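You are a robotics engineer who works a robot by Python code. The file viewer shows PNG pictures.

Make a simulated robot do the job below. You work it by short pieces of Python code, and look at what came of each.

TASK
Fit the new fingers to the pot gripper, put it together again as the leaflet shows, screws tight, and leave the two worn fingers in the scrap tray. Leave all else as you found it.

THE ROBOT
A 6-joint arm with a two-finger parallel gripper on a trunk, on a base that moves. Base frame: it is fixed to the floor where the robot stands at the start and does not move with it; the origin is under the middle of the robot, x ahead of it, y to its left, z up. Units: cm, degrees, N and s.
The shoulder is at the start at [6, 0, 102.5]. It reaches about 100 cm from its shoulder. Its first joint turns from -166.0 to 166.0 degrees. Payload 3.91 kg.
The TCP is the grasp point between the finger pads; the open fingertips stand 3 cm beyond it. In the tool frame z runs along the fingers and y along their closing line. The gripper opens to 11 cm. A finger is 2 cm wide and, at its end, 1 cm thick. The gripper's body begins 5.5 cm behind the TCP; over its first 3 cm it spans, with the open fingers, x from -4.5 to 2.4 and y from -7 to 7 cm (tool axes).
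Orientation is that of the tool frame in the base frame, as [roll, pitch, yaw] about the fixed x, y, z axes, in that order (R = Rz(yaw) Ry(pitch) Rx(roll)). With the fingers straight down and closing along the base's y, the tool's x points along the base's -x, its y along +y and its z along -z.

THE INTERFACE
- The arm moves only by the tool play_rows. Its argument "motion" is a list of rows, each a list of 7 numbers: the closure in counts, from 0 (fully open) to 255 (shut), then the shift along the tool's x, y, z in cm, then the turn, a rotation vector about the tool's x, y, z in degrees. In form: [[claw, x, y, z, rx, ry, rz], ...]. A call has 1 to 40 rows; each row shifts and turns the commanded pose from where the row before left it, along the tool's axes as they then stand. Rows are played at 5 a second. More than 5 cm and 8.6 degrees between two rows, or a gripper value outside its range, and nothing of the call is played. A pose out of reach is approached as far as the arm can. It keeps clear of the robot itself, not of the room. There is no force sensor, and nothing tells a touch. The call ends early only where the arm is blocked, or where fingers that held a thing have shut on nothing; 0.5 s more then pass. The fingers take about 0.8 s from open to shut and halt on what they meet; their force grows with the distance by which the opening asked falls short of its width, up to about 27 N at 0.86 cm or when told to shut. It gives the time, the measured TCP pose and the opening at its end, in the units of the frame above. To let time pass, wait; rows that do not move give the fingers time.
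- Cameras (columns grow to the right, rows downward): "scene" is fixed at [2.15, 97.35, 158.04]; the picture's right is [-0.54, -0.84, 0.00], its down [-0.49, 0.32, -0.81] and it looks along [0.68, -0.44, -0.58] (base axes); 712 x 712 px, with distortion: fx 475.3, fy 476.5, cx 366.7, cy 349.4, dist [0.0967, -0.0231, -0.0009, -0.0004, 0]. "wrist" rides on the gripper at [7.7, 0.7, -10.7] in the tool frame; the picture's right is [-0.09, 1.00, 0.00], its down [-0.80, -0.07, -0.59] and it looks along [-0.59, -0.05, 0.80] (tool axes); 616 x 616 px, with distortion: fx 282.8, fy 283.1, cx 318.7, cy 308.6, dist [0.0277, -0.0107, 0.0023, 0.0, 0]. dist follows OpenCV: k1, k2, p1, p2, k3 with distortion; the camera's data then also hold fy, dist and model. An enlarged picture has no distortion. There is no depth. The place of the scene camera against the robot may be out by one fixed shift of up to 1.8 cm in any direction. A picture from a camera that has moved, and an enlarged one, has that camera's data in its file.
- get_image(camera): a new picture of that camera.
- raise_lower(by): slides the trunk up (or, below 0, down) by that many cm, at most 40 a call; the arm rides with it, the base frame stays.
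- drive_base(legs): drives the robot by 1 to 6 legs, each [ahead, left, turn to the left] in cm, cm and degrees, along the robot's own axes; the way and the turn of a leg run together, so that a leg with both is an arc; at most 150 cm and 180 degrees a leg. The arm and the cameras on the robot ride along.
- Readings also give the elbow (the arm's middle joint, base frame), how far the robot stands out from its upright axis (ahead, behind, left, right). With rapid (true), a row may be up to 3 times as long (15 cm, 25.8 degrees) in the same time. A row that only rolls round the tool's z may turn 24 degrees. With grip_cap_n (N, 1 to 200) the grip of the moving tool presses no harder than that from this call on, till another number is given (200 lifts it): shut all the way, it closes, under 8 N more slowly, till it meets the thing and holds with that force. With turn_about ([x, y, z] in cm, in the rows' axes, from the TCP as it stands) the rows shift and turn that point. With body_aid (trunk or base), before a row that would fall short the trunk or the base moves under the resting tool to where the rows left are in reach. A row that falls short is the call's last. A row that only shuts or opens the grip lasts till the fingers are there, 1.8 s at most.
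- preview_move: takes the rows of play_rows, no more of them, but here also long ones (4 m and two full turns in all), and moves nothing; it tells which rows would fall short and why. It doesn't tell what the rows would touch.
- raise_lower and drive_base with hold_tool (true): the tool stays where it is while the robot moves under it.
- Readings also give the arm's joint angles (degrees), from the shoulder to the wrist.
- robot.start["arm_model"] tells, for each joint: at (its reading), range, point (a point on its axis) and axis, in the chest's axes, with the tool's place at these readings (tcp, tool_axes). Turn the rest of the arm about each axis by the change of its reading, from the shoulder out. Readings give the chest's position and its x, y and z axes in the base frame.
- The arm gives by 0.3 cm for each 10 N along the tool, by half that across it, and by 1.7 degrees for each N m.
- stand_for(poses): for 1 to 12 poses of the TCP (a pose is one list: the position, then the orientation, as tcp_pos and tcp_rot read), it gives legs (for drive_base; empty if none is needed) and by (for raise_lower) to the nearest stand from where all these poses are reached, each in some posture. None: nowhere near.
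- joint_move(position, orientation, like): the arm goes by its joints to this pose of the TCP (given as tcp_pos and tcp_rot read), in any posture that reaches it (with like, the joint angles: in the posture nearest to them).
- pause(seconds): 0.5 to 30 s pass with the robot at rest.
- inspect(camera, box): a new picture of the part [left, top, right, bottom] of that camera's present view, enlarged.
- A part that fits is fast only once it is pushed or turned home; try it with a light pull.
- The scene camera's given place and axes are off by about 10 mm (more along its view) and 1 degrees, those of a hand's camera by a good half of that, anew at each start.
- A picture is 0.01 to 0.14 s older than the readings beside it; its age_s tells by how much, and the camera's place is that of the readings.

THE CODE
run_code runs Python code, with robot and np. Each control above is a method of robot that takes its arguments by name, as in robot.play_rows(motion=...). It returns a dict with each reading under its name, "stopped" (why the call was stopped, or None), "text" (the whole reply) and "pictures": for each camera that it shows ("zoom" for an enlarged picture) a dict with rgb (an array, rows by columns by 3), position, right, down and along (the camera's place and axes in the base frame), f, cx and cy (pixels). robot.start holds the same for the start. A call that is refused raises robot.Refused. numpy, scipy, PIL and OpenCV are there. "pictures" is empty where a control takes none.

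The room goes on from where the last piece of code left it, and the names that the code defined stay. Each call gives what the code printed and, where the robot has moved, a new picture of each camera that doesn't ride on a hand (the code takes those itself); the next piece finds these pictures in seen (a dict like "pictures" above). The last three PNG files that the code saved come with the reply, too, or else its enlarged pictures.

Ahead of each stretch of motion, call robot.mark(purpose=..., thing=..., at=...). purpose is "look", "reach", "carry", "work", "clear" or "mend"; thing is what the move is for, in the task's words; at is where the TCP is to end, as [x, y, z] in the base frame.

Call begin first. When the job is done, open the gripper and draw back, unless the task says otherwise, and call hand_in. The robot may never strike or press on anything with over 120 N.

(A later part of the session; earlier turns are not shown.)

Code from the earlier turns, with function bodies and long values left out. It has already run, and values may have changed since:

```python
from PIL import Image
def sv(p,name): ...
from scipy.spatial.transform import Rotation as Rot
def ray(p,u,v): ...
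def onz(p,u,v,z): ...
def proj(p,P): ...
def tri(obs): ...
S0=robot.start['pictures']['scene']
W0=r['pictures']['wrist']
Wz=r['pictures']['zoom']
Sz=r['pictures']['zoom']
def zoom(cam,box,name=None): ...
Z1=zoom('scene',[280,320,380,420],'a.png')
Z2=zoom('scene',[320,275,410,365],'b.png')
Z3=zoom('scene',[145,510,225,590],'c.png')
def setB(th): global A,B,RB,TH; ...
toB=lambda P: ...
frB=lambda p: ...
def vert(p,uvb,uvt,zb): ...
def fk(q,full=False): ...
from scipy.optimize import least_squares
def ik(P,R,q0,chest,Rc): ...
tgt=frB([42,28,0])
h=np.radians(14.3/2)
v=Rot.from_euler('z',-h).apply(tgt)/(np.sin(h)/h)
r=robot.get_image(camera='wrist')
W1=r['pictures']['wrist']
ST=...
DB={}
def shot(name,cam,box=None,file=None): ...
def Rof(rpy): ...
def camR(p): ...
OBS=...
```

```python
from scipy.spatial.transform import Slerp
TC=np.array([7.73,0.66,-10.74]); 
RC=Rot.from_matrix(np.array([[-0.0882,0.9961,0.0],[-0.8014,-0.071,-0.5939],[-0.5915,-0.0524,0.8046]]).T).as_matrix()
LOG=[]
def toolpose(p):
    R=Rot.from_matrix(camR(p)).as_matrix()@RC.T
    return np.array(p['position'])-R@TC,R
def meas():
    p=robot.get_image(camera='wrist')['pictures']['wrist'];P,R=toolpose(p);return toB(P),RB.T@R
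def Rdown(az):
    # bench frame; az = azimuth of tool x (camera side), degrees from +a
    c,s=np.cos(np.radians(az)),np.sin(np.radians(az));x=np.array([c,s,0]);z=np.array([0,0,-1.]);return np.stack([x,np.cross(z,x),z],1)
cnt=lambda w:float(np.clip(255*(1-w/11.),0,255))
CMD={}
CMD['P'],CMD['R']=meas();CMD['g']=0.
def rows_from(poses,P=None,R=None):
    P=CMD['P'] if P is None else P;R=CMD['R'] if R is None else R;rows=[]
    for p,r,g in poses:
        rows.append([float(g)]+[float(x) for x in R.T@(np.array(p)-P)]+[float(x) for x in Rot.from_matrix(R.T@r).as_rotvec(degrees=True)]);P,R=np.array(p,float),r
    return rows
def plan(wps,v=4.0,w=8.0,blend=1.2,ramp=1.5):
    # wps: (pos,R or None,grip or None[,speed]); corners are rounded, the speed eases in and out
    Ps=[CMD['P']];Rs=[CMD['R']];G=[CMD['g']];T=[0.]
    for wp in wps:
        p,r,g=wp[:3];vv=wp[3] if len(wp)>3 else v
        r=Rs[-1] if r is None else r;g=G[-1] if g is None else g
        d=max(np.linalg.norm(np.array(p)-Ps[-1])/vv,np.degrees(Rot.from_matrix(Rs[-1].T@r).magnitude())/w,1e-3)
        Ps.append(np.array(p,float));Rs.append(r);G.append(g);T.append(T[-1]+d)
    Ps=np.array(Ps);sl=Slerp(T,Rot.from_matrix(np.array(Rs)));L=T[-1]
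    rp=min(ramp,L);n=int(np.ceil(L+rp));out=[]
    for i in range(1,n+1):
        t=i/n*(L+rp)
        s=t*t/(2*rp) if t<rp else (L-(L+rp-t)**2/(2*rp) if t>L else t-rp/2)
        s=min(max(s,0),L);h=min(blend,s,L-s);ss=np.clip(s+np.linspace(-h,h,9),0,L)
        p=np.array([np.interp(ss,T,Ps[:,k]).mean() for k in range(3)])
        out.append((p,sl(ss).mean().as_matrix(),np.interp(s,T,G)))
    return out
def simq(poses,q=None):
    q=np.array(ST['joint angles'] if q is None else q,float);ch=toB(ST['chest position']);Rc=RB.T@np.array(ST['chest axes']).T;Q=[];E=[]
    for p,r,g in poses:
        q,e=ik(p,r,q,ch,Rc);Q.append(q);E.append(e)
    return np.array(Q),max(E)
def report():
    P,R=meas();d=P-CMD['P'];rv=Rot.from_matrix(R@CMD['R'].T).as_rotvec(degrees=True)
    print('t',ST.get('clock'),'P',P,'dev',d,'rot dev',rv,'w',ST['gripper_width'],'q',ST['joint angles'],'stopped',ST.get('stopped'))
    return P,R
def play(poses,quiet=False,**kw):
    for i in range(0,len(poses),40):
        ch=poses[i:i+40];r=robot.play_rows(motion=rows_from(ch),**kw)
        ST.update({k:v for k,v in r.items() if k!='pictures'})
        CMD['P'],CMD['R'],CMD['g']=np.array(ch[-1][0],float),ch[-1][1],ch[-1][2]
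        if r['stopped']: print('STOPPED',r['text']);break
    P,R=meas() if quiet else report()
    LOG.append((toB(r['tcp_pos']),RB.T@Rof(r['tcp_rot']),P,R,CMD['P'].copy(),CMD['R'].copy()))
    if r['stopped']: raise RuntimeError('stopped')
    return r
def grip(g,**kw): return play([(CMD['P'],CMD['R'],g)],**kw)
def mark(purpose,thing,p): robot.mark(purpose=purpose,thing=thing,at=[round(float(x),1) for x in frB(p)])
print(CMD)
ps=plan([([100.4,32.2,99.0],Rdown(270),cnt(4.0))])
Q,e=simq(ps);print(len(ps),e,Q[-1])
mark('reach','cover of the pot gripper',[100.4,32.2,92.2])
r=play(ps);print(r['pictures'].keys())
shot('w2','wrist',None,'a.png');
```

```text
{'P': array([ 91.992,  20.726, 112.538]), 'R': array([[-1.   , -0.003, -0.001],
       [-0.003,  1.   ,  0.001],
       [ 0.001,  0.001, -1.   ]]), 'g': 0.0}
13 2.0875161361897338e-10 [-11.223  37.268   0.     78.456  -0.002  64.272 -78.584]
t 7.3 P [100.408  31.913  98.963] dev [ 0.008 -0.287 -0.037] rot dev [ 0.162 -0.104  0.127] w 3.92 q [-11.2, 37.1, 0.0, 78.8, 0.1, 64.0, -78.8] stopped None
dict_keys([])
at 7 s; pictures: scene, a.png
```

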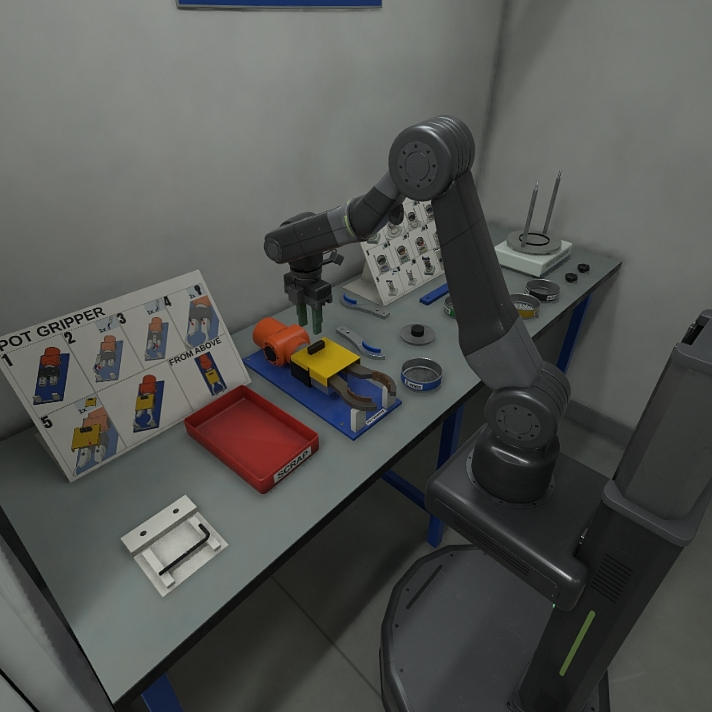

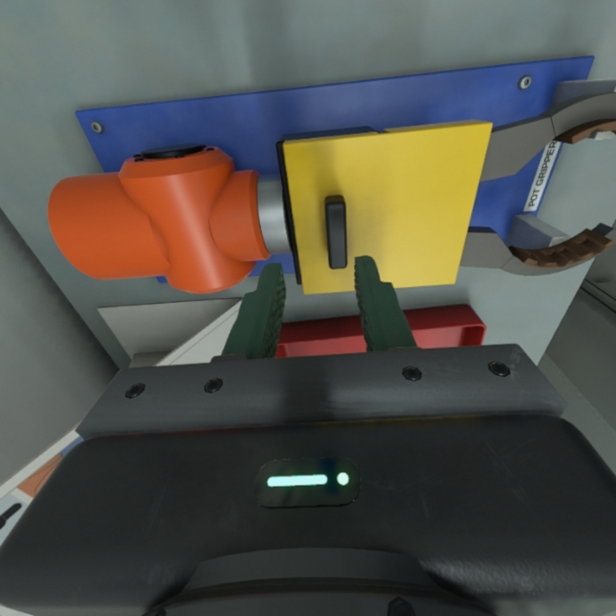

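```python
shot('w2a','wrist',[265,110,505,310],'a.png')
shot('w2b','wrist',[476,40,616,180],'b.png')
shot('w2c','wrist',[265,185,385,305],'c.png')
shot('w2d','wrist',[60,80,180,200]);shot('w2e','wrist',[450,170,600,320]);shot('s2','scene',[255,255,375,375])
print(meas(),meas())
```

```text
(array([100.408,  31.913,  98.963]), array([[ 0.002, -1.   ,  0.002],
       [-1.   , -0.002,  0.003],
       [-0.003, -0.002, -1.   ]])) (array([100.408,  31.913,  98.963]), array([[ 0.002, -1.   ,  0.002],
       [-1.   , -0.002,  0.003],
       [-0.003, -0.002, -1.   ]]))
at 7 s; pictures: a.png, b.png, c.png
```

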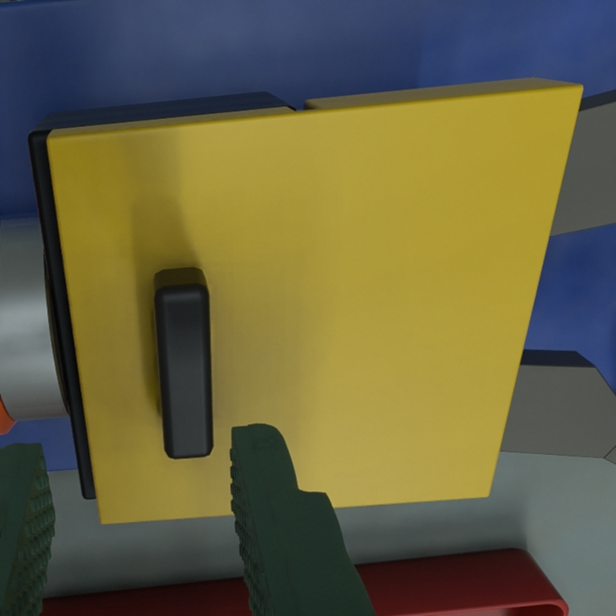

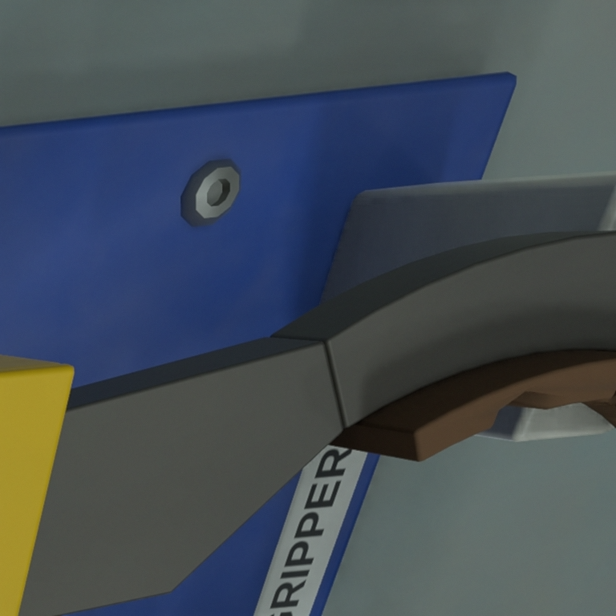

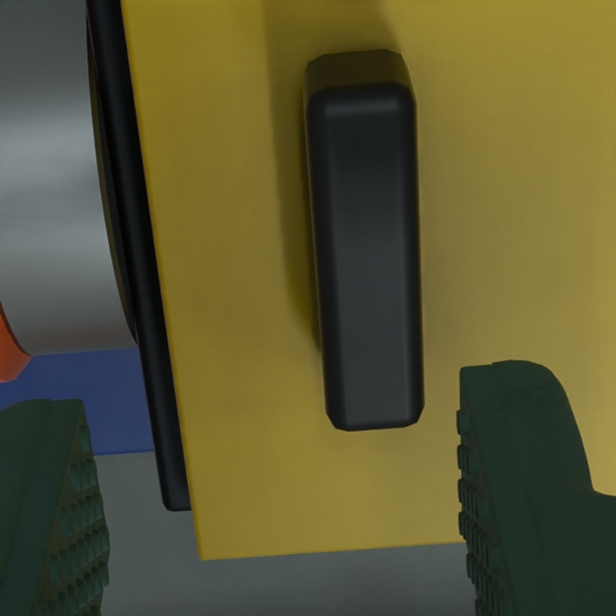

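```python
def side(names,file):
    ims=[DB[n]['rgb'] if isinstance(n,str) else n for n in names];H=max(i.shape[0] for i in ims)
    Image.fromarray(np.hstack([np.pad(i,((0,H-i.shape[0]),(0,0),(0,0))) for i in ims])).save(file)
side(['w2d','w1d'],'a.png');sv(DB['w2e'],'b.png');sv(DB['s2'],'c.png')
```

```text
at 7 s; pictures: a.png, b.png, c.png
```

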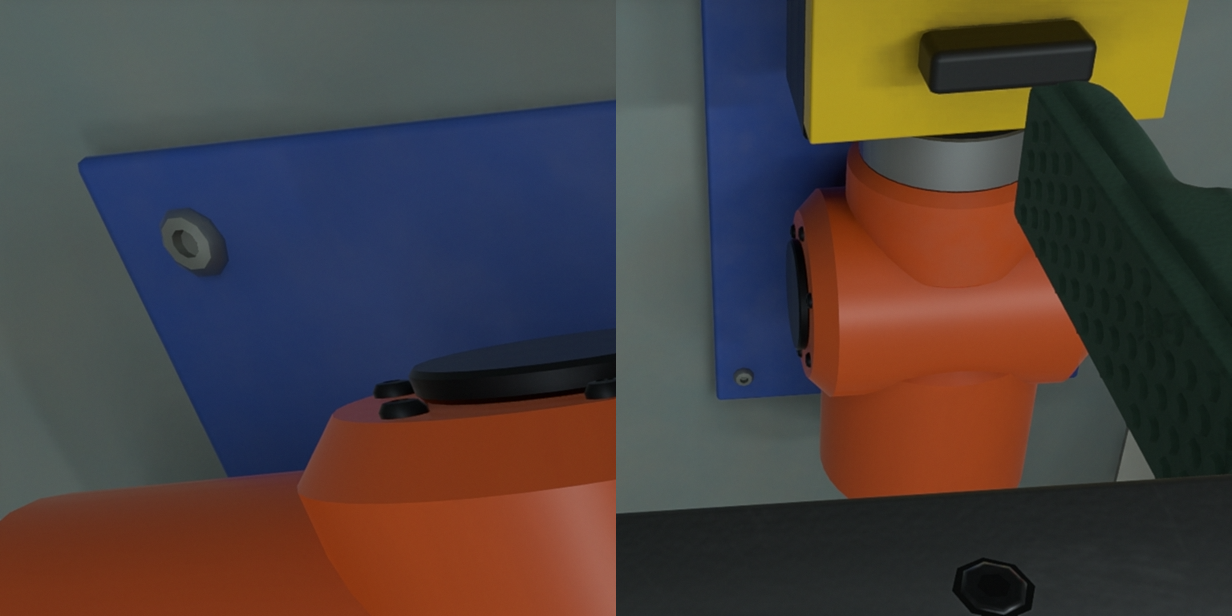

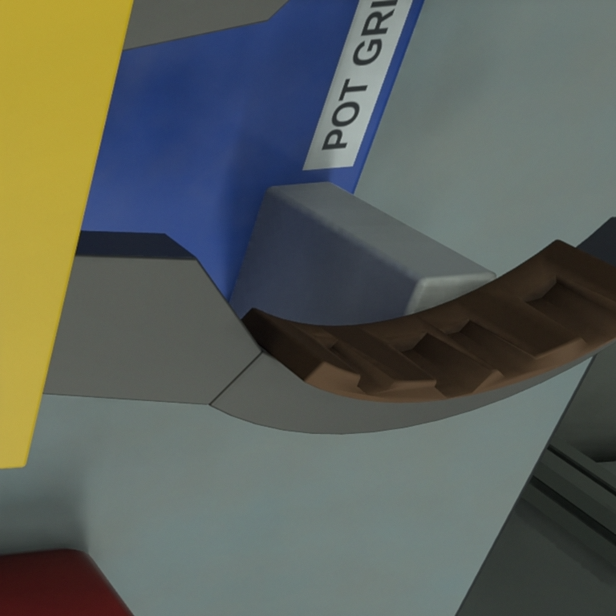

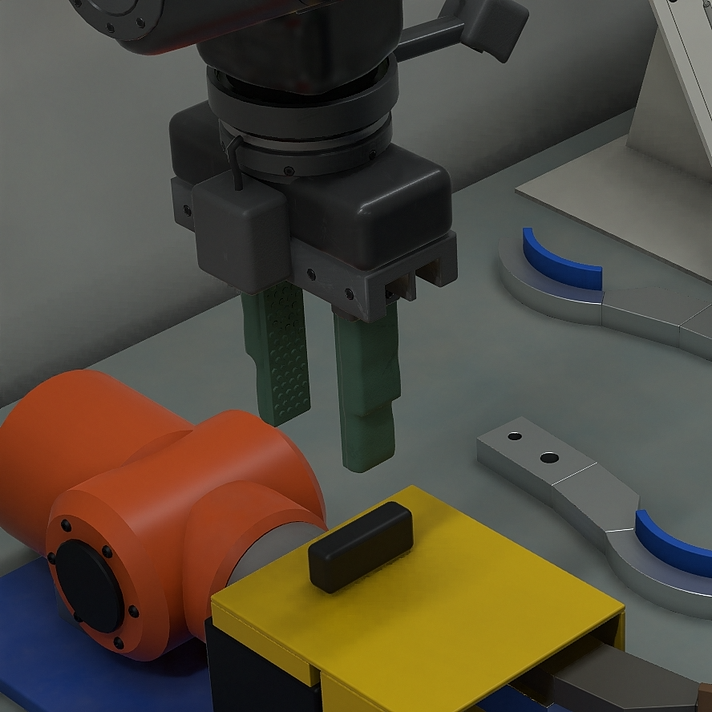

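```python
OBS['covFR']+=[('w2a',583,86),('w2b',74,367)]
OBS['covFL']+=[('w2a',490,497),('w2e',25,467)]
OBS['covBL']+=[('w2c',201,560)]
OBS['covBR']+=[('w2a',49,138)]
OBS['bolt1']=[('Wz',563,155),('w1b',68.5,287),('w2b',218,192)]
OBS['bolt2']=[('Wz',422,571),('w1d',128,379),('w2d',186,243)]
OBS['oLk']+=[('w2e',210,405)]
OBS['oRi']+=[('w2b',173,591)]
OBS['oRk']=[('w1b',147,349),('w2b',325,341)]
OBS['oRk2']=[('w1b',183.5,318),('w2b',345,429)]
OBS['oLk2']=[('w1b',468,288),('w2e',262,351)]
OBS['lab1']=[('w1b',382,80),('w2e',353,166)]
OBS['lab2']=[('w1b',377,129),('w2e',303,170)]
del OBS['plFR']
# tool-fixed points with (approximately) known coordinates
TOBS=[(('g0',346,144),(1,-5.5,3)),(('g0',397,290),(-1,-5.5,3)),(('g1',162,108),(1,5.5,3)),(('g1',141,265),(-1,5.5,3)),
      (('w2c',82,400),(1,-2,3)),(('w2c',461,367),(1,2,3))]
CAL=np.zeros(12)
def corr(p,cal=None):
    cal=CAL if cal is None else cal
    c=cal[:6] if p['cam']=='wrist' else cal[6:12]
    R=Rot.from_matrix(camR(p)).as_matrix();R2=RB.T@R@Rot.from_rotvec(np.radians(c[3:])).as_matrix()
    q=dict(p);q['position']=toB(np.array(p['position'])+R@c[:3]);q['right'],q['down'],q['along']=R2.T
    return q
C=lambda n:corr(DB[n])
def toolB(p):
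    P,R=toolpose(p);return toB(P),RB.T@R
def bundle(verbose=True):
    global CAL,PTS
    keys=list(OBS);X0=np.array([tri([(C(n),u,v) for n,u,v in OBS[k]])[0] for k in keys])
    names=set(n for k in keys for n,_,_ in OBS[k])|set(o[0] for o,_ in TOBS)
    loc={}
    for n,u,v in [o for k in keys for o in OBS[k]]+[o for o,_ in TOBS]:
        p=DB[n];loc[n,u,v]=np.linalg.solve(camR(p),ray(p,u,v)[1]);loc[n,u,v]/=np.linalg.norm(loc[n,u,v])
    TP={o[0]:(toolB(DB[o[0]]) if DB[o[0]]['cam']=='wrist' else DB[o[0]]['tool']) for o,_ in TOBS}
    def res(x):
        cal=x[:12];X=x[12:].reshape(-1,3);cs={n:corr(DB[n],cal) for n in names};out=[cal/np.array([.5]*3+[.5]*3+[1.5]*3+[1]*3)]
        def e(o,P,s):
            c=cs[o[0]];d=camR(c)@loc[o];w=P-c['position'];return (w-d*(w@d))/s(np.linalg.norm(w))
        for k,P in zip(keys,X):
            for o in OBS[k]: out.append(e(o,P,lambda L:np.hypot(.01,L*1.0/DB[o[0]]['f'])))
        for o,pt in TOBS:
            P,R=TP[o[0]];out.append(e(o,P+R@np.array(pt),lambda L:.12))
        return np.concatenate(out)
    s=least_squares(res,np.r_[CAL,X0.ravel()],loss='soft_l1',f_scale=1.5)
    CAL=s.x[:12];PTS=dict(zip(keys,s.x[12:].reshape(-1,3)))
    print('CAL',CAL,'cost',s.cost);print('sd ',np.sqrt(np.diag(np.linalg.inv(s.jac.T@s.jac)))[:12])
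    if verbose:
        for k in keys: print(k,PTS[k],[(n,np.round(proj(C(n),PTS[k])[0]-(u,v),1).tolist()) for n,u,v in OBS[k]])
        for o,pt in TOBS:
            P,R=TP[o[0]];print(o,pt,proj(C(o[0]),P+R@np.array(pt))[0]-o[1:])
bundle()
print('handle',[onz(C('w2c'),u,v,PTS['covBL'][2]+1.8) for u,v in [(305,90),(415,86),(424,424),(328,428)]])
print(tri([(C('w2c'),369,265),(C('w1a'),294,455),(C('Z1'),256,173)]))
```

```text
CAL [-0.027 -0.025 -0.096  0.103 -0.208  0.07  -0.234 -0.601  0.654 -0.121  0.581  0.02 ] cost 9.041889065881646
sd  [0.061 0.063 0.111 0.106 0.108 0.08  0.374 0.555 0.413 0.284 0.177 0.269]
covFR [89.664 26.21  89.467] [('Z1', [-0.2, -0.1]), ('w1a', [-0.2, -0.3]), ('w2a', [0.1, -0.3]), ('w2b', [-0.2, 0.4])]
covFL [89.742 37.324 89.603] [('Z1', [-0.3, -0.1]), ('w1a', [0.4, -0.2]), ('w2a', [-1.1, -0.1]), ('w2e', [0.8, -0.3])]
covBL [102.273  37.288  89.599] [('Z1', [-0.1, -0.2]), ('w1a', [-0.3, -0.5]), ('w2c', [-0.1, 0.2])]
covBR [102.213  26.152  89.588] [('Z1', [0.5, -0.2]), ('w1a', [0.1, -0.7]), ('w2a', [-0.9, 0.5])]
f1h1 [111.229  11.187  80.881] [('Z2', [-0.0, -0.0]), ('w1c', [-0.0, -0.0])]
f1h2 [108.646  11.372  80.842] [('Z2', [0.1, 0.1]), ('w1c', [0.1, 0.1])]
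f1c2 [106.881  13.004  80.861] [('Z2', [0.5, 0.2]), ('w1c', [0.4, 0.6])]
f1c3 [106.645  10.059  80.847] [('Z2', [-0.1, -0.0]), ('w1c', [-0.1, -0.1])]
f1k1 [102.334  14.068  80.838] [('Z2', [0.3, 0.1]), ('w1c', [0.2, 0.3])]
f1tip [93.271 12.589 80.794] [('Z2', [0.7, 0.1]), ('w1c', [0.6, 0.7])]
f2h1 [108.235  -4.392  80.611] [('Z2', [-0.1, -0.0]), ('w1c', [-0.1, -0.1])]
f2c1 [106.865  -2.982  80.633] [('Z2', [-1.1, -0.1]), ('w1c', [-1.2, -1.0])]
oLk [85.397 37.18  87.987] [('Z1', [0.1, 0.2]), ('w1b', [0.1, 1.0]), ('w2e', [0.4, -0.1])]
oRi [86.5   29.627 87.962] [('Z1', [-0.6, 0.1]), ('w1b', [-1.1, 0.1]), ('w2b', [0.4, 0.2])]
bolt1 [83.433 24.587 80.742] [('Wz', [0.9, -0.1]), ('w1b', [0.6, -0.3]), ('w2b', [-0.1, -0.7])]
bolt2 [119.108  24.442  80.717] [('Wz', [-0.7, 0.6]), ('w1d', [0.5, 0.1]), ('w2d', [0.1, -0.2])]
oRk [85.328 26.381 87.891] [('w1b', [-1.4, 0.2]), ('w2b', [-0.2, 1.0])]
oRk2 [84.639 27.53  87.946] [('w1b', [0.3, -0.0]), ('w2b', [0.0, -0.2])]
oLk2 [84.659 36.059 87.914] [('w1b', [-1.1, -0.1]), ('w2e', [-0.1, 0.6])]
lab1 [78.92  35.117 80.582] [('w1b', [0.6, -0.0]), ('w2e', [0.1, -0.4])]
lab2 [80.118 35.118 80.594] [('w1b', [-0.2, 0.0]), ('w2e', [-0.0, 0.1])]
('g0', 346, 144) (1, -5.5, 3) [ 3.917 -5.078]
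('g0', 397, 290) (-1, -5.5, 3) [5.275 4.323]
('g1', 162, 108) (1, 5.5, 3) [13.218 -4.516]
('g1', 141, 265) (-1, 5.5, 3) [11.244  6.216]
('w2c', 82, 400) (1, -2, 3) [ 5.735 -6.108]
('w2c', 461, 367) (1, 2, 3) [ 8.294 -4.57 ]
handle [array([99.944, 29.331, 91.399]), array([98.595, 29.402, 91.399]), array([98.619, 34.081, 91.399]), array([99.979, 34.026, 91.399])]
(array([99.262, 31.649, 91.505]), [0.04, 0.069, 0.062])
at 7 s; pictures: none, as the robot has not moved
```

```python
mark('reach','cover of the pot gripper',[99.28,31.8,92.9])
play(plan([([99.3,31.9,96],Rdown(269.7),None),([99.28,31.9,92.9],None,cnt(3.2))],v=2.5))
shot('w3a','wrist',[255,200,375,320],'a.png')
r=grip(255)
shot('w3','wrist',None,'b.png');shot('s3','scene',[270,300,390,420],'c.png');
COV0=meas()
```

```text
t 8.9 P [99.216 31.755 93.044] dev [-0.064 -0.145  0.144] rot dev [ 0.107  0.068 -0.041] w 3.2 q [-11.1, 40.9, 0.0, 83.9, 0.1, 55.1, -78.4] stopped None
t 9.5 P [99.152 31.812 92.999] dev [-0.128 -0.088  0.099] rot dev [-0.008  0.02   0.039] w 1.34 q [-11.1, 40.9, 0.0, 84.0, 0.0, 55.2, -78.4] stopped None
at 10 s; pictures: scene, a.png, b.png, c.png
```

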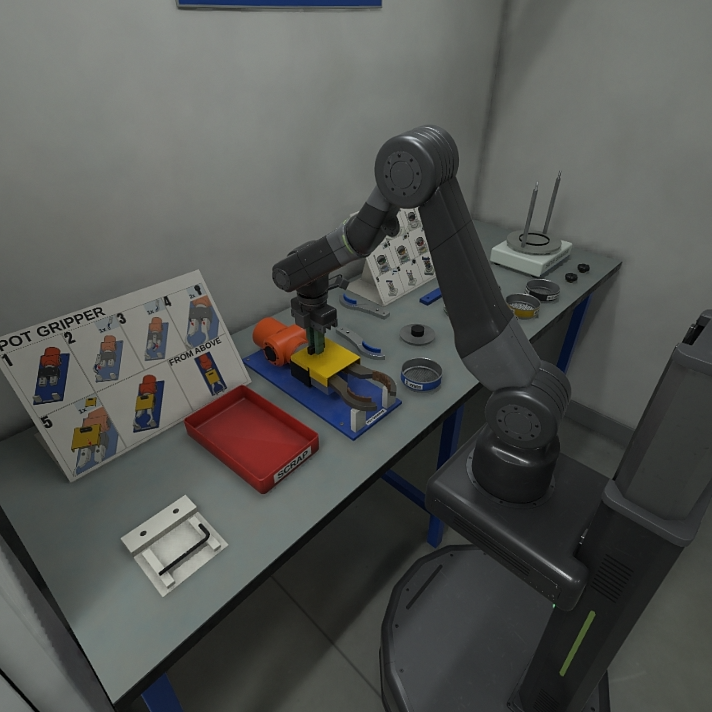

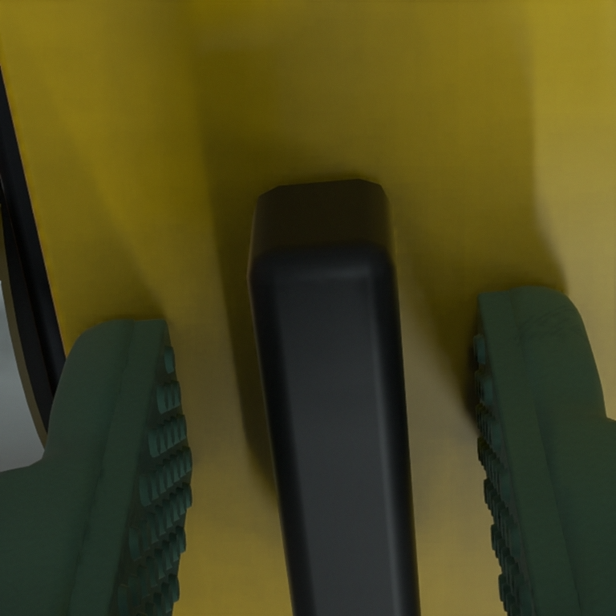

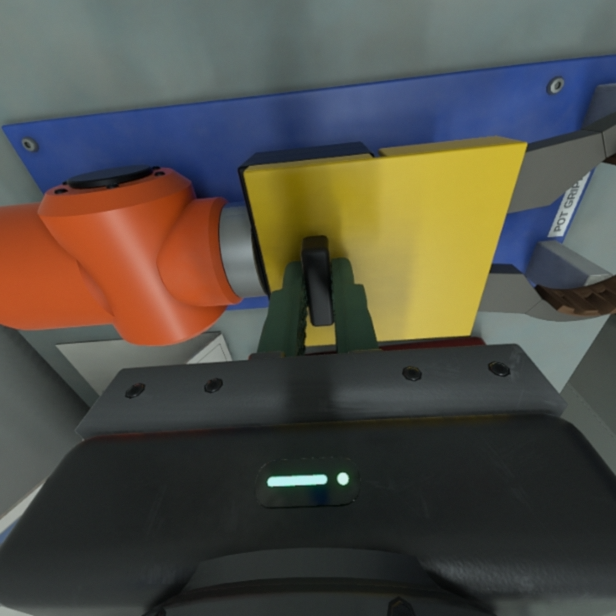

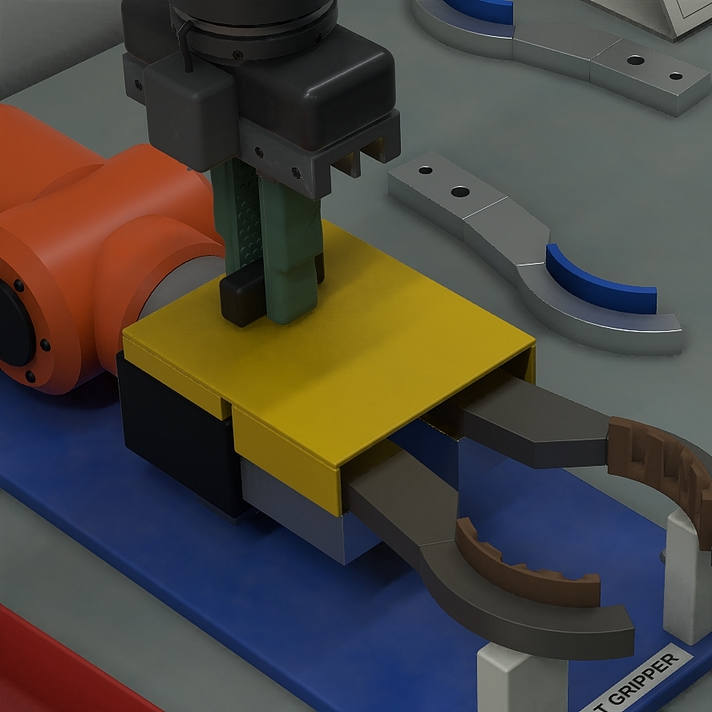

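```python
shot('w3b','wrist',[470,60,600,190]);shot('w3c','wrist',[225,120,395,290]);shot('w3d','wrist',[0,100,110,210]);shot('w3e','wrist',[440,200,600,360])
side(['w3b','w3c'],'a.png');side(['w3d','w3e'],'b.png')
mark('work','cover of the pot gripper',[99.2,31.85,97.5])
play(plan([([99.2,31.85,95.0],None,None,0.8),([99.2,31.85,97.5],None,None,2)]))
shot('s4','scene',[270,290,390,410]);shot('w4','wrist');side(['s4','w4'],'c.png')
```

```text
t 11.2 P [99.271 31.696 97.48 ] dev [ 0.071 -0.154 -0.02 ] rot dev [ 0.08   0.075 -0.1  ] w 1.33 q [-11.0, 36.9, 0.0, 81.8, 0.0, 61.3, -78.5] stopped None
at 11 s; pictures: scene, a.png, b.png, c.png
```

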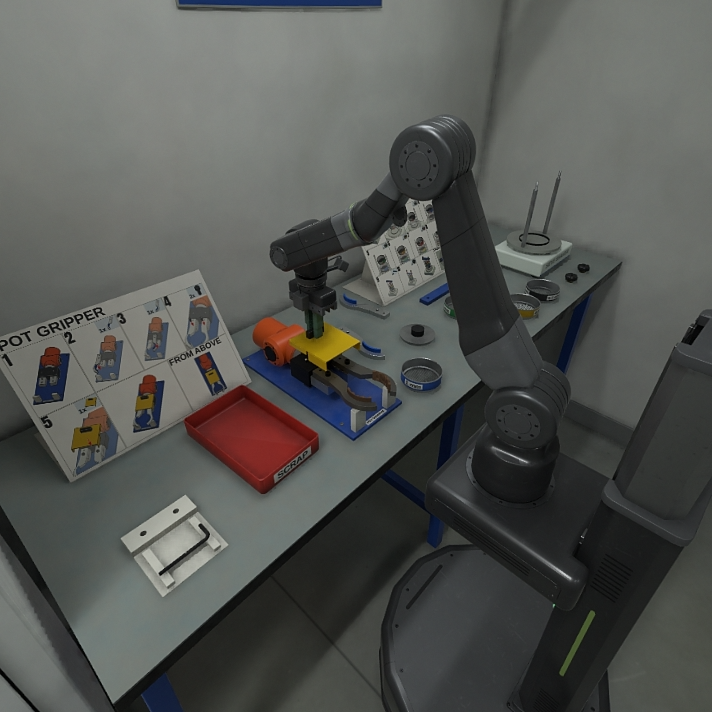

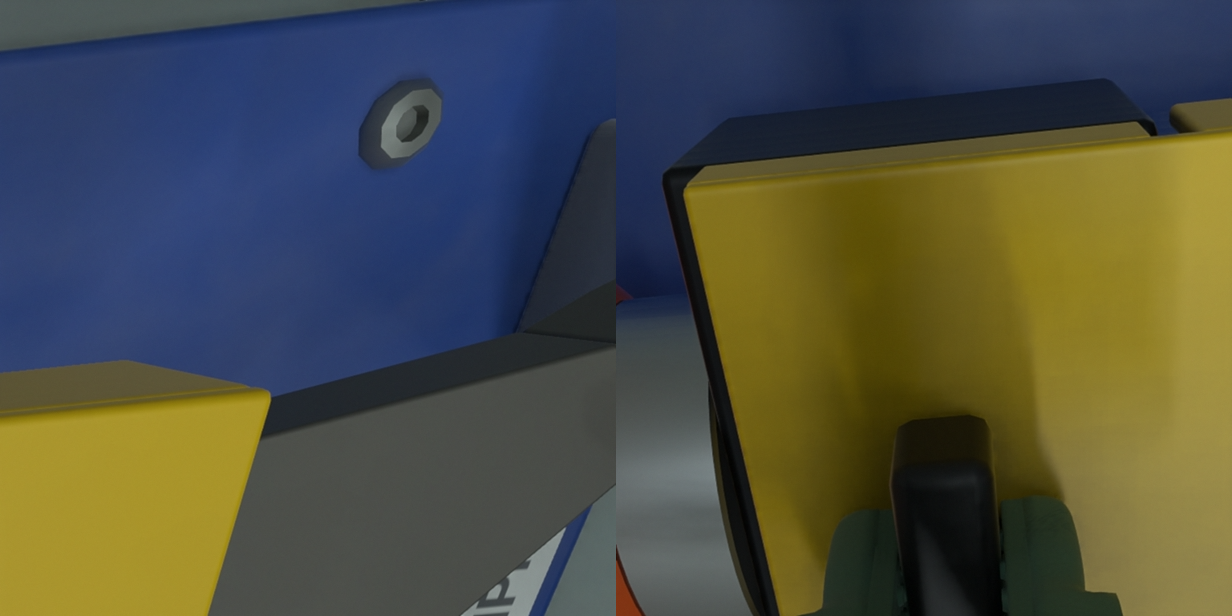

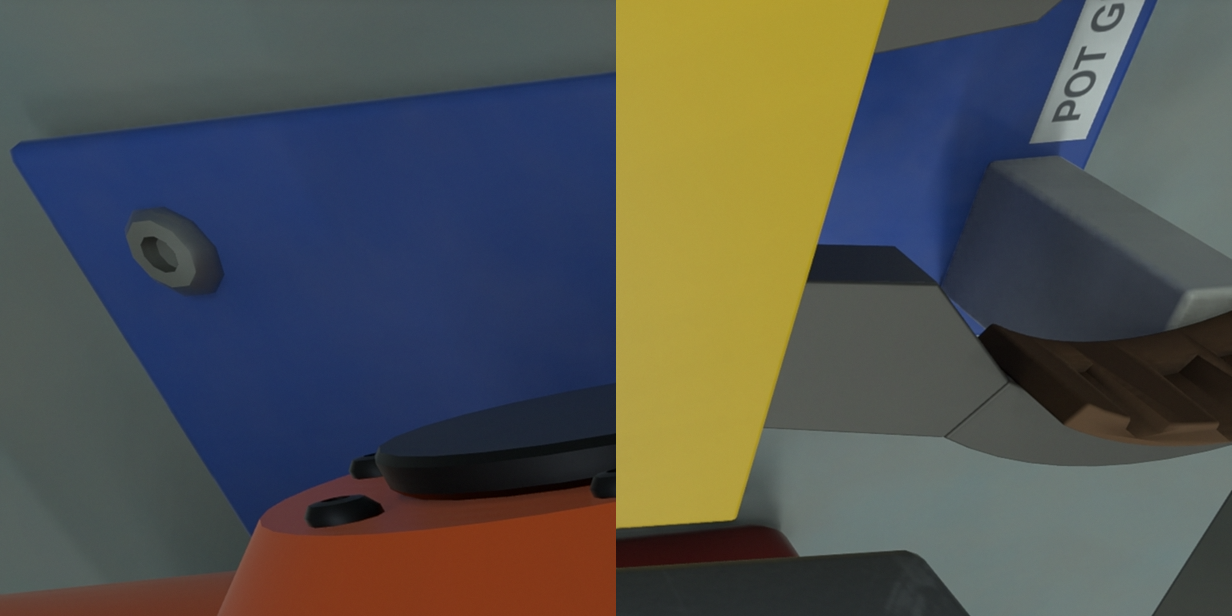

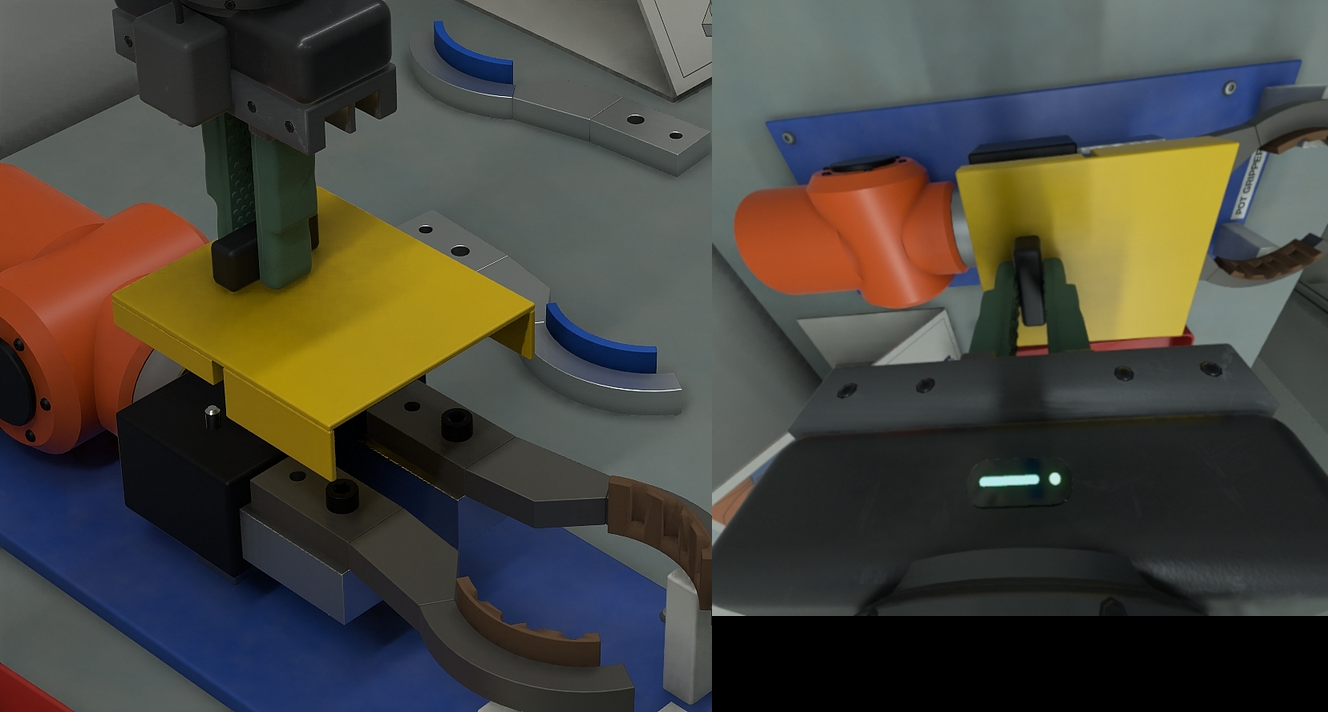

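```python
OBS['bolt1']+=[('w3b',412,124)]
OBS['bolt2']+=[('w3d',159,254)]
OBS['oLk']+=[('w3e',329,436.5)]
OBS['oLk2']+=[('w3e',393.5,383)]
OBS['lab1']+=[('w3e',470,139)]
OBS['lab2']+=[('w3e',414,143)]
OBS['covFR']+=[('w3b',271,397)]
OBS['covFL']+=[('w3e',122,520)]
OBS['covBR']+=[('w3c',68,189)]
bundle()
def onplane(p,u,v,n,d):
    o,dd=ray(p,u,v);n=np.array(n,float);return o+dd*(d-o@n)/(dd@n)
for uv in [(112,296),(114,325),(215,383),(227,418),(333,481),(331,424)]: print(onplane(C('s4'),*uv,[0,1,0],37.2))
print([onz(C('S0'),*uv,79.6) for uv in [(71,482),(251,382),(134,556),(195,513),(163,596),(228,547)]])
print([onz(C('S0'),*uv,81.9) for uv in [(121,538),(184,496)]])
print([onz(C('S0'),*uv,83.2) for uv in [(262,482),(320,436),(243,385),(184,420)]])
shot('s4a','scene',[300,335,370,405],'a.png');
```

```text
CAL [ 0.012 -0.164 -0.318 -0.382 -0.23  -0.048  0.22  -0.127  1.205  0.234  0.36   0.151] cost 77.49809375567744
sd  [0.044 0.062 0.103 0.103 0.078 0.075 0.38  0.55  0.417 0.282 0.181 0.276]
covFR [89.702 26.171 89.722] [('Z1', [-0.5, 0.2]), ('w1a', [-0.7, 0.8]), ('w2a', [0.5, 2.9]), ('w2b', [0.6, 5.9]), ('w3b', [2.4, -15.1])]
covFL [89.731 37.221 89.879] [('Z1', [-0.1, -0.5]), ('w1a', [-0.2, -0.2]), ('w2a', [-0.6, 1.0]), ('w2e', [1.6, 1.6]), ('w3e', [-1.1, -2.7])]
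covBL [102.231  37.176  89.9  ] [('Z1', [0.0, 0.1]), ('w1a', [-2.8, -0.6]), ('w2c', [-0.1, 1.0])]
covBR [102.12   26.161  89.984] [('Z1', [0.7, -0.3]), ('w1a', [0.9, -1.9]), ('w2a', [1.6, 5.5]), ('w3c', [-2.7, -1.6])]
f1h1 [111.268  11.214  81.345] [('Z2', [-0.2, -0.1]), ('w1c', [-0.1, -0.2])]
f1h2 [108.693  11.397  81.29 ] [('Z2', [-0.0, -0.0]), ('w1c', [-0.0, -0.0])]
f1c2 [106.927  13.024  81.3  ] [('Z2', [0.4, 0.2]), ('w1c', [0.3, 0.4])]
f1c3 [106.704  10.086  81.282] [('Z2', [-0.2, -0.1]), ('w1c', [-0.1, -0.2])]
f1k1 [102.391  14.082  81.251] [('Z2', [0.3, 0.1]), ('w1c', [0.2, 0.3])]
f1tip [93.366 12.604 81.157] [('Z2', [0.9, 0.1]), ('w1c', [0.8, 0.9])]
f2h1 [108.354  -4.348  81.037] [('Z2', [0.0, 0.0]), ('w1c', [0.0, 0.0])]
f2c1 [106.98   -2.936  81.055] [('Z2', [-0.9, -0.1]), ('w1c', [-1.0, -0.9])]
oLk [85.427 37.086 88.246] [('Z1', [-0.2, 0.1]), ('w1b', [0.3, 1.2]), ('w2e', [-0.2, 1.5]), ('w3e', [1.1, -2.1])]
oRi [86.552 29.53  88.192] [('Z1', [-0.1, 0.3]), ('w1b', [-2.7, 0.9]), ('w2b', [0.3, 1.0])]
bolt1 [83.524 24.609 80.988] [('Wz', [1.1, 0.5]), ('w1b', [2.5, -1.3]), ('w2b', [-0.0, 2.5]), ('w3b', [2.3, -11.0])]
bolt2 [118.888  24.501  81.206] [('Wz', [-0.1, -2.0]), ('w1d', [1.6, -4.0]), ('w2d', [1.1, 2.5]), ('w3d', [-10.4, -12.3])]
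oRk [85.373 26.3   88.062] [('w1b', [-3.0, 0.4]), ('w2b', [-0.4, 1.7])]
oRk2 [84.684 27.45  88.125] [('w1b', [-1.2, 0.1]), ('w2b', [-0.2, 0.9])]
oLk2 [84.719 35.964 88.236] [('w1b', [-0.2, 1.1]), ('w2e', [-0.1, 3.9]), ('w3e', [0.4, -2.9])]
lab1 [79.075 35.036 80.956] [('w1b', [2.9, 0.4]), ('w2e', [-0.3, 1.1]), ('w3e', [1.5, -3.6])]
lab2 [80.261 35.032 80.964] [('w1b', [1.7, 0.5]), ('w2e', [-0.4, 1.3]), ('w3e', [1.2, -2.8])]
('g0', 346, 144) (1, -5.5, 3) [ 8.166 -2.759]
('g0', 397, 290) (-1, -5.5, 3) [8.712 3.799]
('g1', 162, 108) (1, 5.5, 3) [3.824 1.546]
('g1', 141, 265) (-1, 5.5, 3) [2.134 9.068]
('w2c', 82, 400) (1, -2, 3) [ 5.722 -2.635]
('w2c', 461, 367) (1, 2, 3) [3.332 0.26 ]
[102.216  37.2    94.565]
[102.299  37.2    93.133]
[96.281 37.2   93.253]
[95.737 37.2   91.846]
[89.795 37.2   91.904]
[89.715 37.2   94.618]
[array([112.929,  84.952,  79.6  ]), array([112.53 ,  42.856,  79.6  ]), array([88.595, 84.23 , 79.6  ]), array([88.459, 72.961, 79.6  ]), array([78.543, 84.338, 79.6  ]), array([77.992, 72.807, 79.6  ])]
[array([91.627, 84.406, 81.9  ]), array([91.477, 72.936, 81.9  ])]
[array([82.234, 61.833, 83.2  ]), array([82.861, 46.185, 83.2  ]), array([109.039,  47.146,  83.2  ]), array([108.533,  62.843,  83.2  ])]
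at 11 s; pictures: a.png
```

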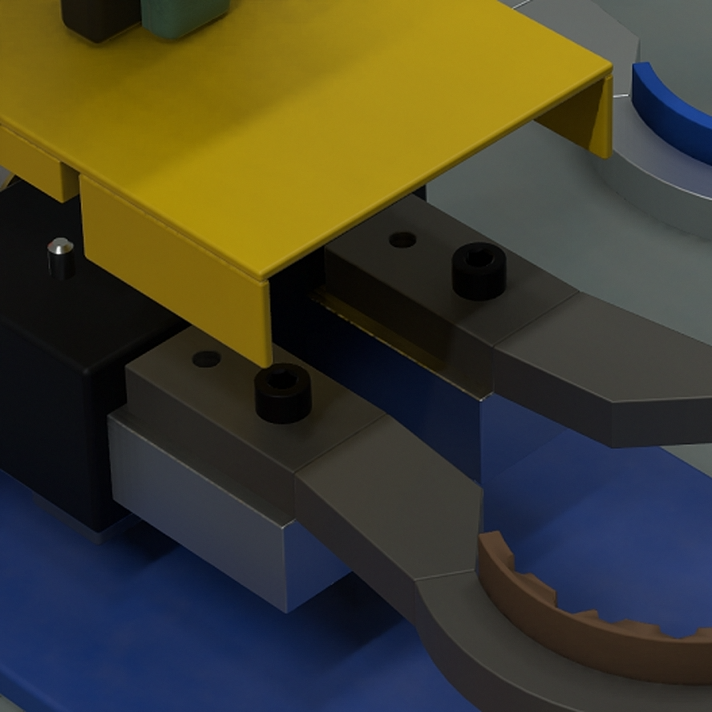

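```python
for Pt,Rt,P,R,Pc,Rc in LOG:
    print('tcp',Pt-Pc,Rot.from_matrix(Rt@Rc.T).as_rotvec(degrees=True),'cam',P-Pc,Rot.from_matrix(R@Rc.T).as_rotvec(degrees=True))
for n in ['w1','w1a','w1b','w1c','w1d','g0','w2','w2a','w2b','w2c','w2d','w2e','w3a','w3','w3b','w3c','w3d','w3e','w4']:
    p=DB[n];print(n,p['position'],p['along'],p['f'],p['cx'],p['cy'],p['age_s'])
print(meas())
print(ST['text'])
```

```text
tcp [-0.049  0.032 -0.1  ] [0.1 0.  0.1] cam [ 0.008 -0.287 -0.037] [ 0.162 -0.104  0.127]
tcp [-0.025 -0.08   0.13 ] [0.  0.  0.1] cam [-0.064 -0.145  0.144] [ 0.107  0.068 -0.041]
tcp [-0.176 -0.103  0.06 ] [0.  0.1 0.1] cam [-0.128 -0.088  0.099] [-0.008  0.02   0.039]
tcp [ 0.084 -0.079  0.09 ] [ 0.  0. -0.] cam [ 0.071 -0.154 -0.02 ] [ 0.08   0.075 -0.1  ]
w1 [ 76.39  41.51 123.29] [ 0.585  0.097 -0.805] 282.8 318.7 308.6 0.027
w1a [ 76.39  41.51 123.29] [ 0.585  0.097 -0.805] 1168.7 -107.3 713.4 0.027
w1b [ 76.39  41.51 123.29] [ 0.585  0.097 -0.805] 925.3 -19.8 1000.5 0.027
w1c [ 76.39  41.51 123.29] [ 0.585  0.097 -0.805] 1164.8 650.2 548.4 0.027
w1d [ 76.39  41.51 123.29] [ 0.585  0.097 -0.805] 1164.8 -4.4 323.2 0.027
g0 [ 76.39  41.51 123.29] [ 0.585  0.097 -0.805] 1456.2 863.8 352.4 0.027
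w2 [ 90.69  48.04 109.68] [-0.096  0.589 -0.803] 282.8 318.7 308.6 0.032
w2a [ 90.69  48.04 109.68] [-0.096  0.589 -0.803] 731.4 138.7 561.1 0.032
w2b [ 90.69  48.04 109.68] [-0.096  0.589 -0.803] 1244.0 -682.0 1176.0 0.032
w2c [ 90.69  48.04 109.68] [-0.096  0.589 -0.803] 1453.1 275.7 633.7 0.032
w2d [ 90.69  48.04 109.68] [-0.096  0.589 -0.803] 1468.5 1326.1 1174.2 0.032
w2e [ 90.69  48.04 109.68] [-0.096  0.589 -0.803] 1170.0 -534.4 569.5 0.032
w3a [ 89.54  47.6  103.77] [-0.093  0.588 -0.803] 1453.1 326.8 557.0 0.025
w3 [ 89.46  47.66 103.74] [-0.093  0.586 -0.805] 282.8 318.7 308.6 0.022
w3b [ 89.46  47.66 103.74] [-0.093  0.586 -0.805] 1348.7 -711.0 1175.7 0.022
w3c [ 89.46  47.66 103.74] [-0.093  0.586 -0.805] 1027.0 339.3 681.8 0.022
w3d [ 89.46  47.66 103.74] [-0.093  0.586 -0.805] 1591.9 1773.5 1165.6 0.022
w3e [ 89.46  47.66 103.74] [-0.093  0.586 -0.805] 1096.1 -462.5 418.6 0.022
w4 [ 89.6   47.56 108.21] [-0.093  0.588 -0.804] 282.8 318.7 308.6 0.032
(array([99.271, 31.696, 97.48 ]), array([[-0.007, -1.   , -0.001],
       [-1.   ,  0.007,  0.001],
       [-0.001,  0.001, -1.   ]]))
clock: 11.2
tcp_pos: [88.36, 55.31, 97.59]
tcp_rot: [180.0, 0.0, -76.0]
gripper_width: 1.33
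joint angles: [-11.0, 36.9, 0.0, 81.8, 0.0, 61.3, -78.5]
elbow: [59.21, 48.48, 139.81]
joints allow a turn about the tool's z of: [250.0, -90.0]
trunk travel left (down, up): [-44.0, 10.0]
robot x, y, heading: [33.98, 37.3, 14.5]
stands out: [63.1, 28.0, 28.0, 28.0]
chest position: [33.69, 37.72, 102.37]
chest axes: [[0.9682, 0.2502, -0.0013], [-0.2502, 0.9682, -0.0003], [0.0012, 0.0006, 1.0]]
at 11 s; pictures: none, as the robot has not moved
```

```python
DB['Wz']['tcp']=DB['W0']['tcp']=np.array(robot.start['tcp_pos']);DB['Wz']['rot']=DB['W0']['rot']=np.array(robot.start['tcp_rot'])
STN={}
def stn(p):
    k=tuple(np.round(p['tcp'],2))
    if k not in STN:
        P1,R1=toB(p['tcp']),RB.T@Rof(p['rot'])
        w=[q for q in DB.values() if q['cam']=='wrist' and tuple(np.round(q['tcp'],2))==k]
        P2,R2=toolB(w[0]) if w else (P1,R1)
        R=Rot.from_matrix(np.array([R1,R2])).mean(weights=[.6,.4]).as_matrix();P=.55*P1+.45*P2
        STN[k]=dict(P0=P,R0=R,d=np.zeros(6))
    return k
def stpose(k,d=None):
    s=STN[k];d=s['d'] if d is None else d
    return s['P0']+d[:3],Rot.from_rotvec(np.radians(d[3:])).as_matrix()@s['R0']
def handeye(cal=None):
    cal=CAL if cal is None else cal
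    return TC+RC@cal[:3],RC@Rot.from_rotvec(np.radians(cal[3:6])).as_matrix()
RS0=Rot.from_matrix(camR(S0)).as_matrix()
def scenepose(cal=None):
    cal=CAL if cal is None else cal
    return toB(S0['position']+RS0@cal[6:9]),RB.T@RS0@Rot.from_rotvec(np.radians(cal[9:12])).as_matrix()
def C(n,tool=False):
    p=DB[n];q=dict(p)
    if p['cam']=='wrist':
        P,R=(np.zeros(3),np.eye(3)) if tool else stpose(stn(p));t,r=handeye();o,Rc=P+R@t,R@r
    else:
        o,Rc=scenepose()
        if tool:
            P,R=stpose(stn(p));o,Rc=R.T@(o-P),R.T@Rc
    q['position']=o;q['right'],q['down'],q['along']=Rc.T
    return q
TPOSE=lambda n:stpose(stn(DB[n]))
def locdir(o):
    p=DB[o[0]];d=np.linalg.solve(camR(p),ray(p,o[1],o[2])[1]);return d/np.linalg.norm(d)
FOBS={}   # points fixed to the tool, free coordinates
SAMEZ=[['covFR','covFL','covBL','covBR'],['bolt1','bolt2'],['f1h1','f1h2','f1c2','f1c3','f1k1','f1tip','f2h1','f2c1'],['oLk','oRi','oRk','oRk2','oLk2']]
def bundle(verbose=True):
    global CAL,PTS
    keys=list(OBS)+list(FOBS);AO={**OBS,**FOBS}
    X0=np.array([tri([(C(n,k in FOBS),u,v) for n,u,v in AO[k]])[0] for k in keys])
    ob=[(o,i,k in FOBS,None) for i,k in enumerate(keys) for o in AO[k]]+[(o,0,True,pt) for o,pt in TOBS]
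    sk=sorted(set(stn(DB[o[0]]) for o,i,t,_ in ob if t or DB[o[0]]['cam']=='wrist'))
    si=np.array([sk.index(stn(DB[o[0]])) if (t or DB[o[0]]['cam']=='wrist') else 0 for o,i,t,_ in ob])
    D=np.array([locdir(o[0]) for o in ob]);isw=np.array([DB[o[0][0]]['cam']=='wrist' for o in ob]);pi=np.array([o[1] for o in ob]);ist=np.array([o[2] for o in ob])
    fx=np.array([o[3] is not None for o in ob]);FX=np.array([o[3] if o[3] is not None else (0,0,0) for o in ob],float);F=np.array([DB[o[0][0]]['f'] for o in ob])
    P0=np.array([STN[k]['P0'] for k in sk]);R0=np.array([STN[k]['R0'] for k in sk]);ns=len(sk)
    def res(x):
        cal=x[:12];d=x[12:12+6*ns].reshape(-1,6);X=x[12+6*ns:].reshape(-1,3)
        P=(P0+d[:,:3])[si];R=(Rot.from_rotvec(np.radians(d[:,3:])).as_matrix()@R0)[si]
        t,r=handeye(cal);so,sr=scenepose(cal)
        O=np.where(isw[:,None],P+R@t,so);RR=np.where(isw[:,None,None],R@r,sr)
        Y=np.where(fx[:,None],FX,X[pi]);Y=np.where(ist[:,None],P+np.einsum('nij,nj->ni',R,Y),Y)
        c=np.einsum('nji,nj->ni',RR,Y-O);e=(c[:,:2]/c[:,2:]-D[:,:2]/D[:,2:])*c[:,2:]
        sg=np.where(fx,.12,np.hypot(.008,c[:,2]*1.0/F))
        zz=[(X[[keys.index(k) for k in g],2]-X[[keys.index(k) for k in g],2].mean())/.03 for g in SAMEZ]
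        return np.concatenate([cal/np.array([.5]*6+[1.5]*3+[1]*3),(d/.05).ravel(),(e/sg[:,None]).ravel()]+zz)
    s=least_squares(res,np.r_[CAL,np.concatenate([STN[k]['d'] for k in sk]),X0.ravel()],loss='soft_l1',f_scale=2)
    CAL=s.x[:12];PTS=dict(zip(keys,s.x[12+6*ns:].reshape(-1,3)))
    for k,d in zip(sk,s.x[12:12+6*ns].reshape(-1,6)): STN[k]['d']=d
    print('CAL',CAL,'cost',s.cost);print('sd ',np.sqrt(np.diag(np.linalg.inv(s.jac.T@s.jac)))[:12])
    if verbose is True:
        for k in sk: print(toB(k),STN[k]['d'])
        for o,pt in TOBS: print(o,pt,proj(C(o[0],True),pt)[0]-o[1:])
    for k in keys:
        rs=[(n,np.round(proj(C(n,k in FOBS),PTS[k])[0]-(u,v),1).tolist()) for n,u,v in AO[k]]
        if verbose is True or (verbose and k in verbose) or max(np.abs(r[1]).max() for r in rs)>3.5: print(k,PTS[k],rs)
bundle()
```

```text
CAL [ 0.007 -0.009 -0.277  0.168 -0.132  0.175 -0.545 -0.599  0.709 -0.076  0.737 -0.244] cost 18.63393971935023
sd  [0.048 0.059 0.113 0.08  0.085 0.095 0.253 0.277 0.373 0.13  0.125 0.144]
[ 46.76  -19.752 112.53 ] [ 0.006 -0.004 -0.002 -0.004  0.005 -0.007]
[ 92.119  20.708 112.38 ] [-0.029 -0.    -0.005 -0.01  -0.004  0.015]
[99.104 31.797 92.96 ] [ 0.017 -0.022  0.003  0.011  0.033 -0.043]
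[100.351  32.232  98.9  ] [ 0.003  0.026  0.004 -0.014 -0.018  0.031]
('g0', 346, 144) (1, -5.5, 3) [ 4.293 -1.538]
('g0', 397, 290) (-1, -5.5, 3) [5.151 6.064]
('g1', 162, 108) (1, 5.5, 3) [ 0.639 -1.524]
('g1', 141, 265) (-1, 5.5, 3) [0.025 7.082]
('w2c', 82, 400) (1, -2, 3) [ 2.441 -2.773]
('w2c', 461, 367) (1, 2, 3) [ 0.311 -1.435]
covFR [89.572 26.302 89.697] [('Z1', [-0.3, -0.7]), ('w1a', [0.8, 0.4]), ('w2a', [0.3, 0.3]), ('w2b', [0.1, 1.4]), ('w3b', [0.1, -1.8])]
covFL [89.633 37.384 89.758] [('Z1', [-0.1, -0.0]), ('w1a', [0.7, -0.9]), ('w2a', [-0.9, -0.6]), ('w2e', [1.1, -0.9]), ('w3e', [-1.4, 0.2])]
covBL [102.155  37.354  89.722] [('Z1', [-0.4, -0.5]), ('w1a', [-0.2, -0.8]), ('w2c', [-0.1, 0.1])]
covBR [102.1    26.215  89.722] [('Z1', [0.9, -0.1]), ('w1a', [-0.3, -0.3]), ('w2a', [-1.4, -0.3]), ('w3c', [0.4, 0.7])]
f1h1 [110.998  11.34   81.136] [('Z2', [0.1, 0.3]), ('w1c', [-0.0, 0.2])]
f1h2 [108.404  11.539  81.133] [('Z2', [0.3, 0.1]), ('w1c', [0.2, 0.3])]
f1c2 [106.66   13.153  81.134] [('Z2', [0.6, 0.3]), ('w1c', [0.4, 0.7])]
f1c3 [106.419  10.227  81.136] [('Z2', [-0.0, 0.2]), ('w1c', [-0.1, 0.1])]
f1k1 [102.126  14.215  81.132] [('Z2', [0.3, 0.0]), ('w1c', [0.3, 0.3])]
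f1tip [93.098 12.746 81.131] [('Z2', [0.5, -0.1]), ('w1c', [0.4, 0.2])]
f2h1 [107.843  -3.972  81.132] [('Z2', [-0.1, -0.1]), ('w1c', [-0.1, -0.2])]
f2c1 [106.509  -2.585  81.132] [('Z2', [-1.4, -0.3]), ('w1c', [-0.9, -1.0])]
oLk [85.3   37.236 88.152] [('Z1', [0.1, 0.6]), ('w1b', [0.1, 0.6]), ('w2e', [-0.0, -1.0]), ('w3e', [0.3, 0.9])]
oRi [86.403 29.702 88.16 ] [('Z1', [-0.6, 0.4]), ('w1b', [-0.8, -0.1]), ('w2b', [0.1, 0.1])]
bolt1 [83.35  24.67  81.041] [('Wz', [0.0, 0.3]), ('w1b', [0.5, -0.2]), ('w2b', [-0.2, 0.0]), ('w3b', [0.1, -0.2])]
bolt2 [118.797  24.503  81.049] [('Wz', [-0.0, -0.3]), ('w1d', [0.2, 0.5]), ('w2d', [-0.1, 0.3]), ('w3d', [0.2, -0.4])]
oRk [85.246 26.456 88.14 ] [('w1b', [-1.2, 0.5]), ('w2b', [0.4, 0.7])]
oRk2 [84.547 27.608 88.158] [('w1b', [0.6, -0.3]), ('w2b', [-0.2, -0.4])]
oLk2 [84.579 36.106 88.149] [('w1b', [-0.5, 0.1]), ('w2e', [0.5, 0.7]), ('w3e', [-0.3, -0.2])]
lab1 [78.851 35.153 80.855] [('w1b', [0.3, 0.0]), ('w2e', [-0.0, -0.5]), ('w3e', [0.0, 0.2])]
lab2 [80.033 35.15  80.844] [('w1b', [-0.8, -0.3]), ('w2e', [-0.1, -0.4]), ('w3e', [-0.0, 0.9])]
at 11 s; pictures: none, as the robot has not moved
```

```python
ZB=79.95
print([onz(C('S0'),*uv,ZB) for uv in [(71,482),(251,382),(134,556),(195,513),(163,596),(228,547)]])
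print([onz(C('S0'),*uv,82.2) for uv in [(121,538),(184,496)]])
print([onz(C('S0'),*uv,83.8) for uv in [(262,482),(320,436),(243,385),(184,420)]])
rot=lambda ax,deg:Rot.from_rotvec(np.radians(deg)*np.array(ax,float)/np.linalg.norm(ax)).as_matrix()
RCOV=rot([0,1,0],11.5)@Rdown(269.7);PCOV=np.array([104.3,71.5,85.15])
ps=plan([([101,50,96.5],rot([0,1,0],5)@Rdown(269.7),None),([104.3,71.5,92],RCOV,None),(PCOV+[0,0,1.2],None,None,2.5),(PCOV,None,None,.8)],v=4.5)
Q,e=simq(ps);print(len(ps),e,Q[-1],Q[:,3].min())
mark('carry','cover of the pot gripper',PCOV)
play(ps)
shot('s5','scene',[130,400,250,520],'a.png');shot('w5','wrist',None,'b.png');
```

```text
[array([111.945,  85.32 ,  79.95 ]), array([111.606,  43.461,  79.95 ]), array([87.987, 84.606, 79.95 ]), array([87.859, 73.375, 79.95 ]), array([78.045, 84.716, 79.95 ]), array([77.501, 73.207, 79.95 ])]
[array([91.039, 84.783, 82.2  ]), array([90.898, 73.349, 82.2  ])]
[array([81.555, 62.376, 83.8  ]), array([82.181, 46.798, 83.8  ]), array([107.913,  47.889,  83.8  ]), array([107.398,  63.457,  83.8  ])]
15 9.29419091264484e-11 [-40.337  74.616   0.     27.591   7.451  86.577 -50.19 ] 26.937615022998767
t 15.2 P [104.155  71.432  85.065] dev [-0.145 -0.068 -0.085] rot dev [-0.035 -0.262 -0.031] w 1.33 q [-40.4, 74.2, 0.0, 28.5, 7.3, 85.9, -50.2] stopped None
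at 15 s; pictures: scene, a.png, b.png
```

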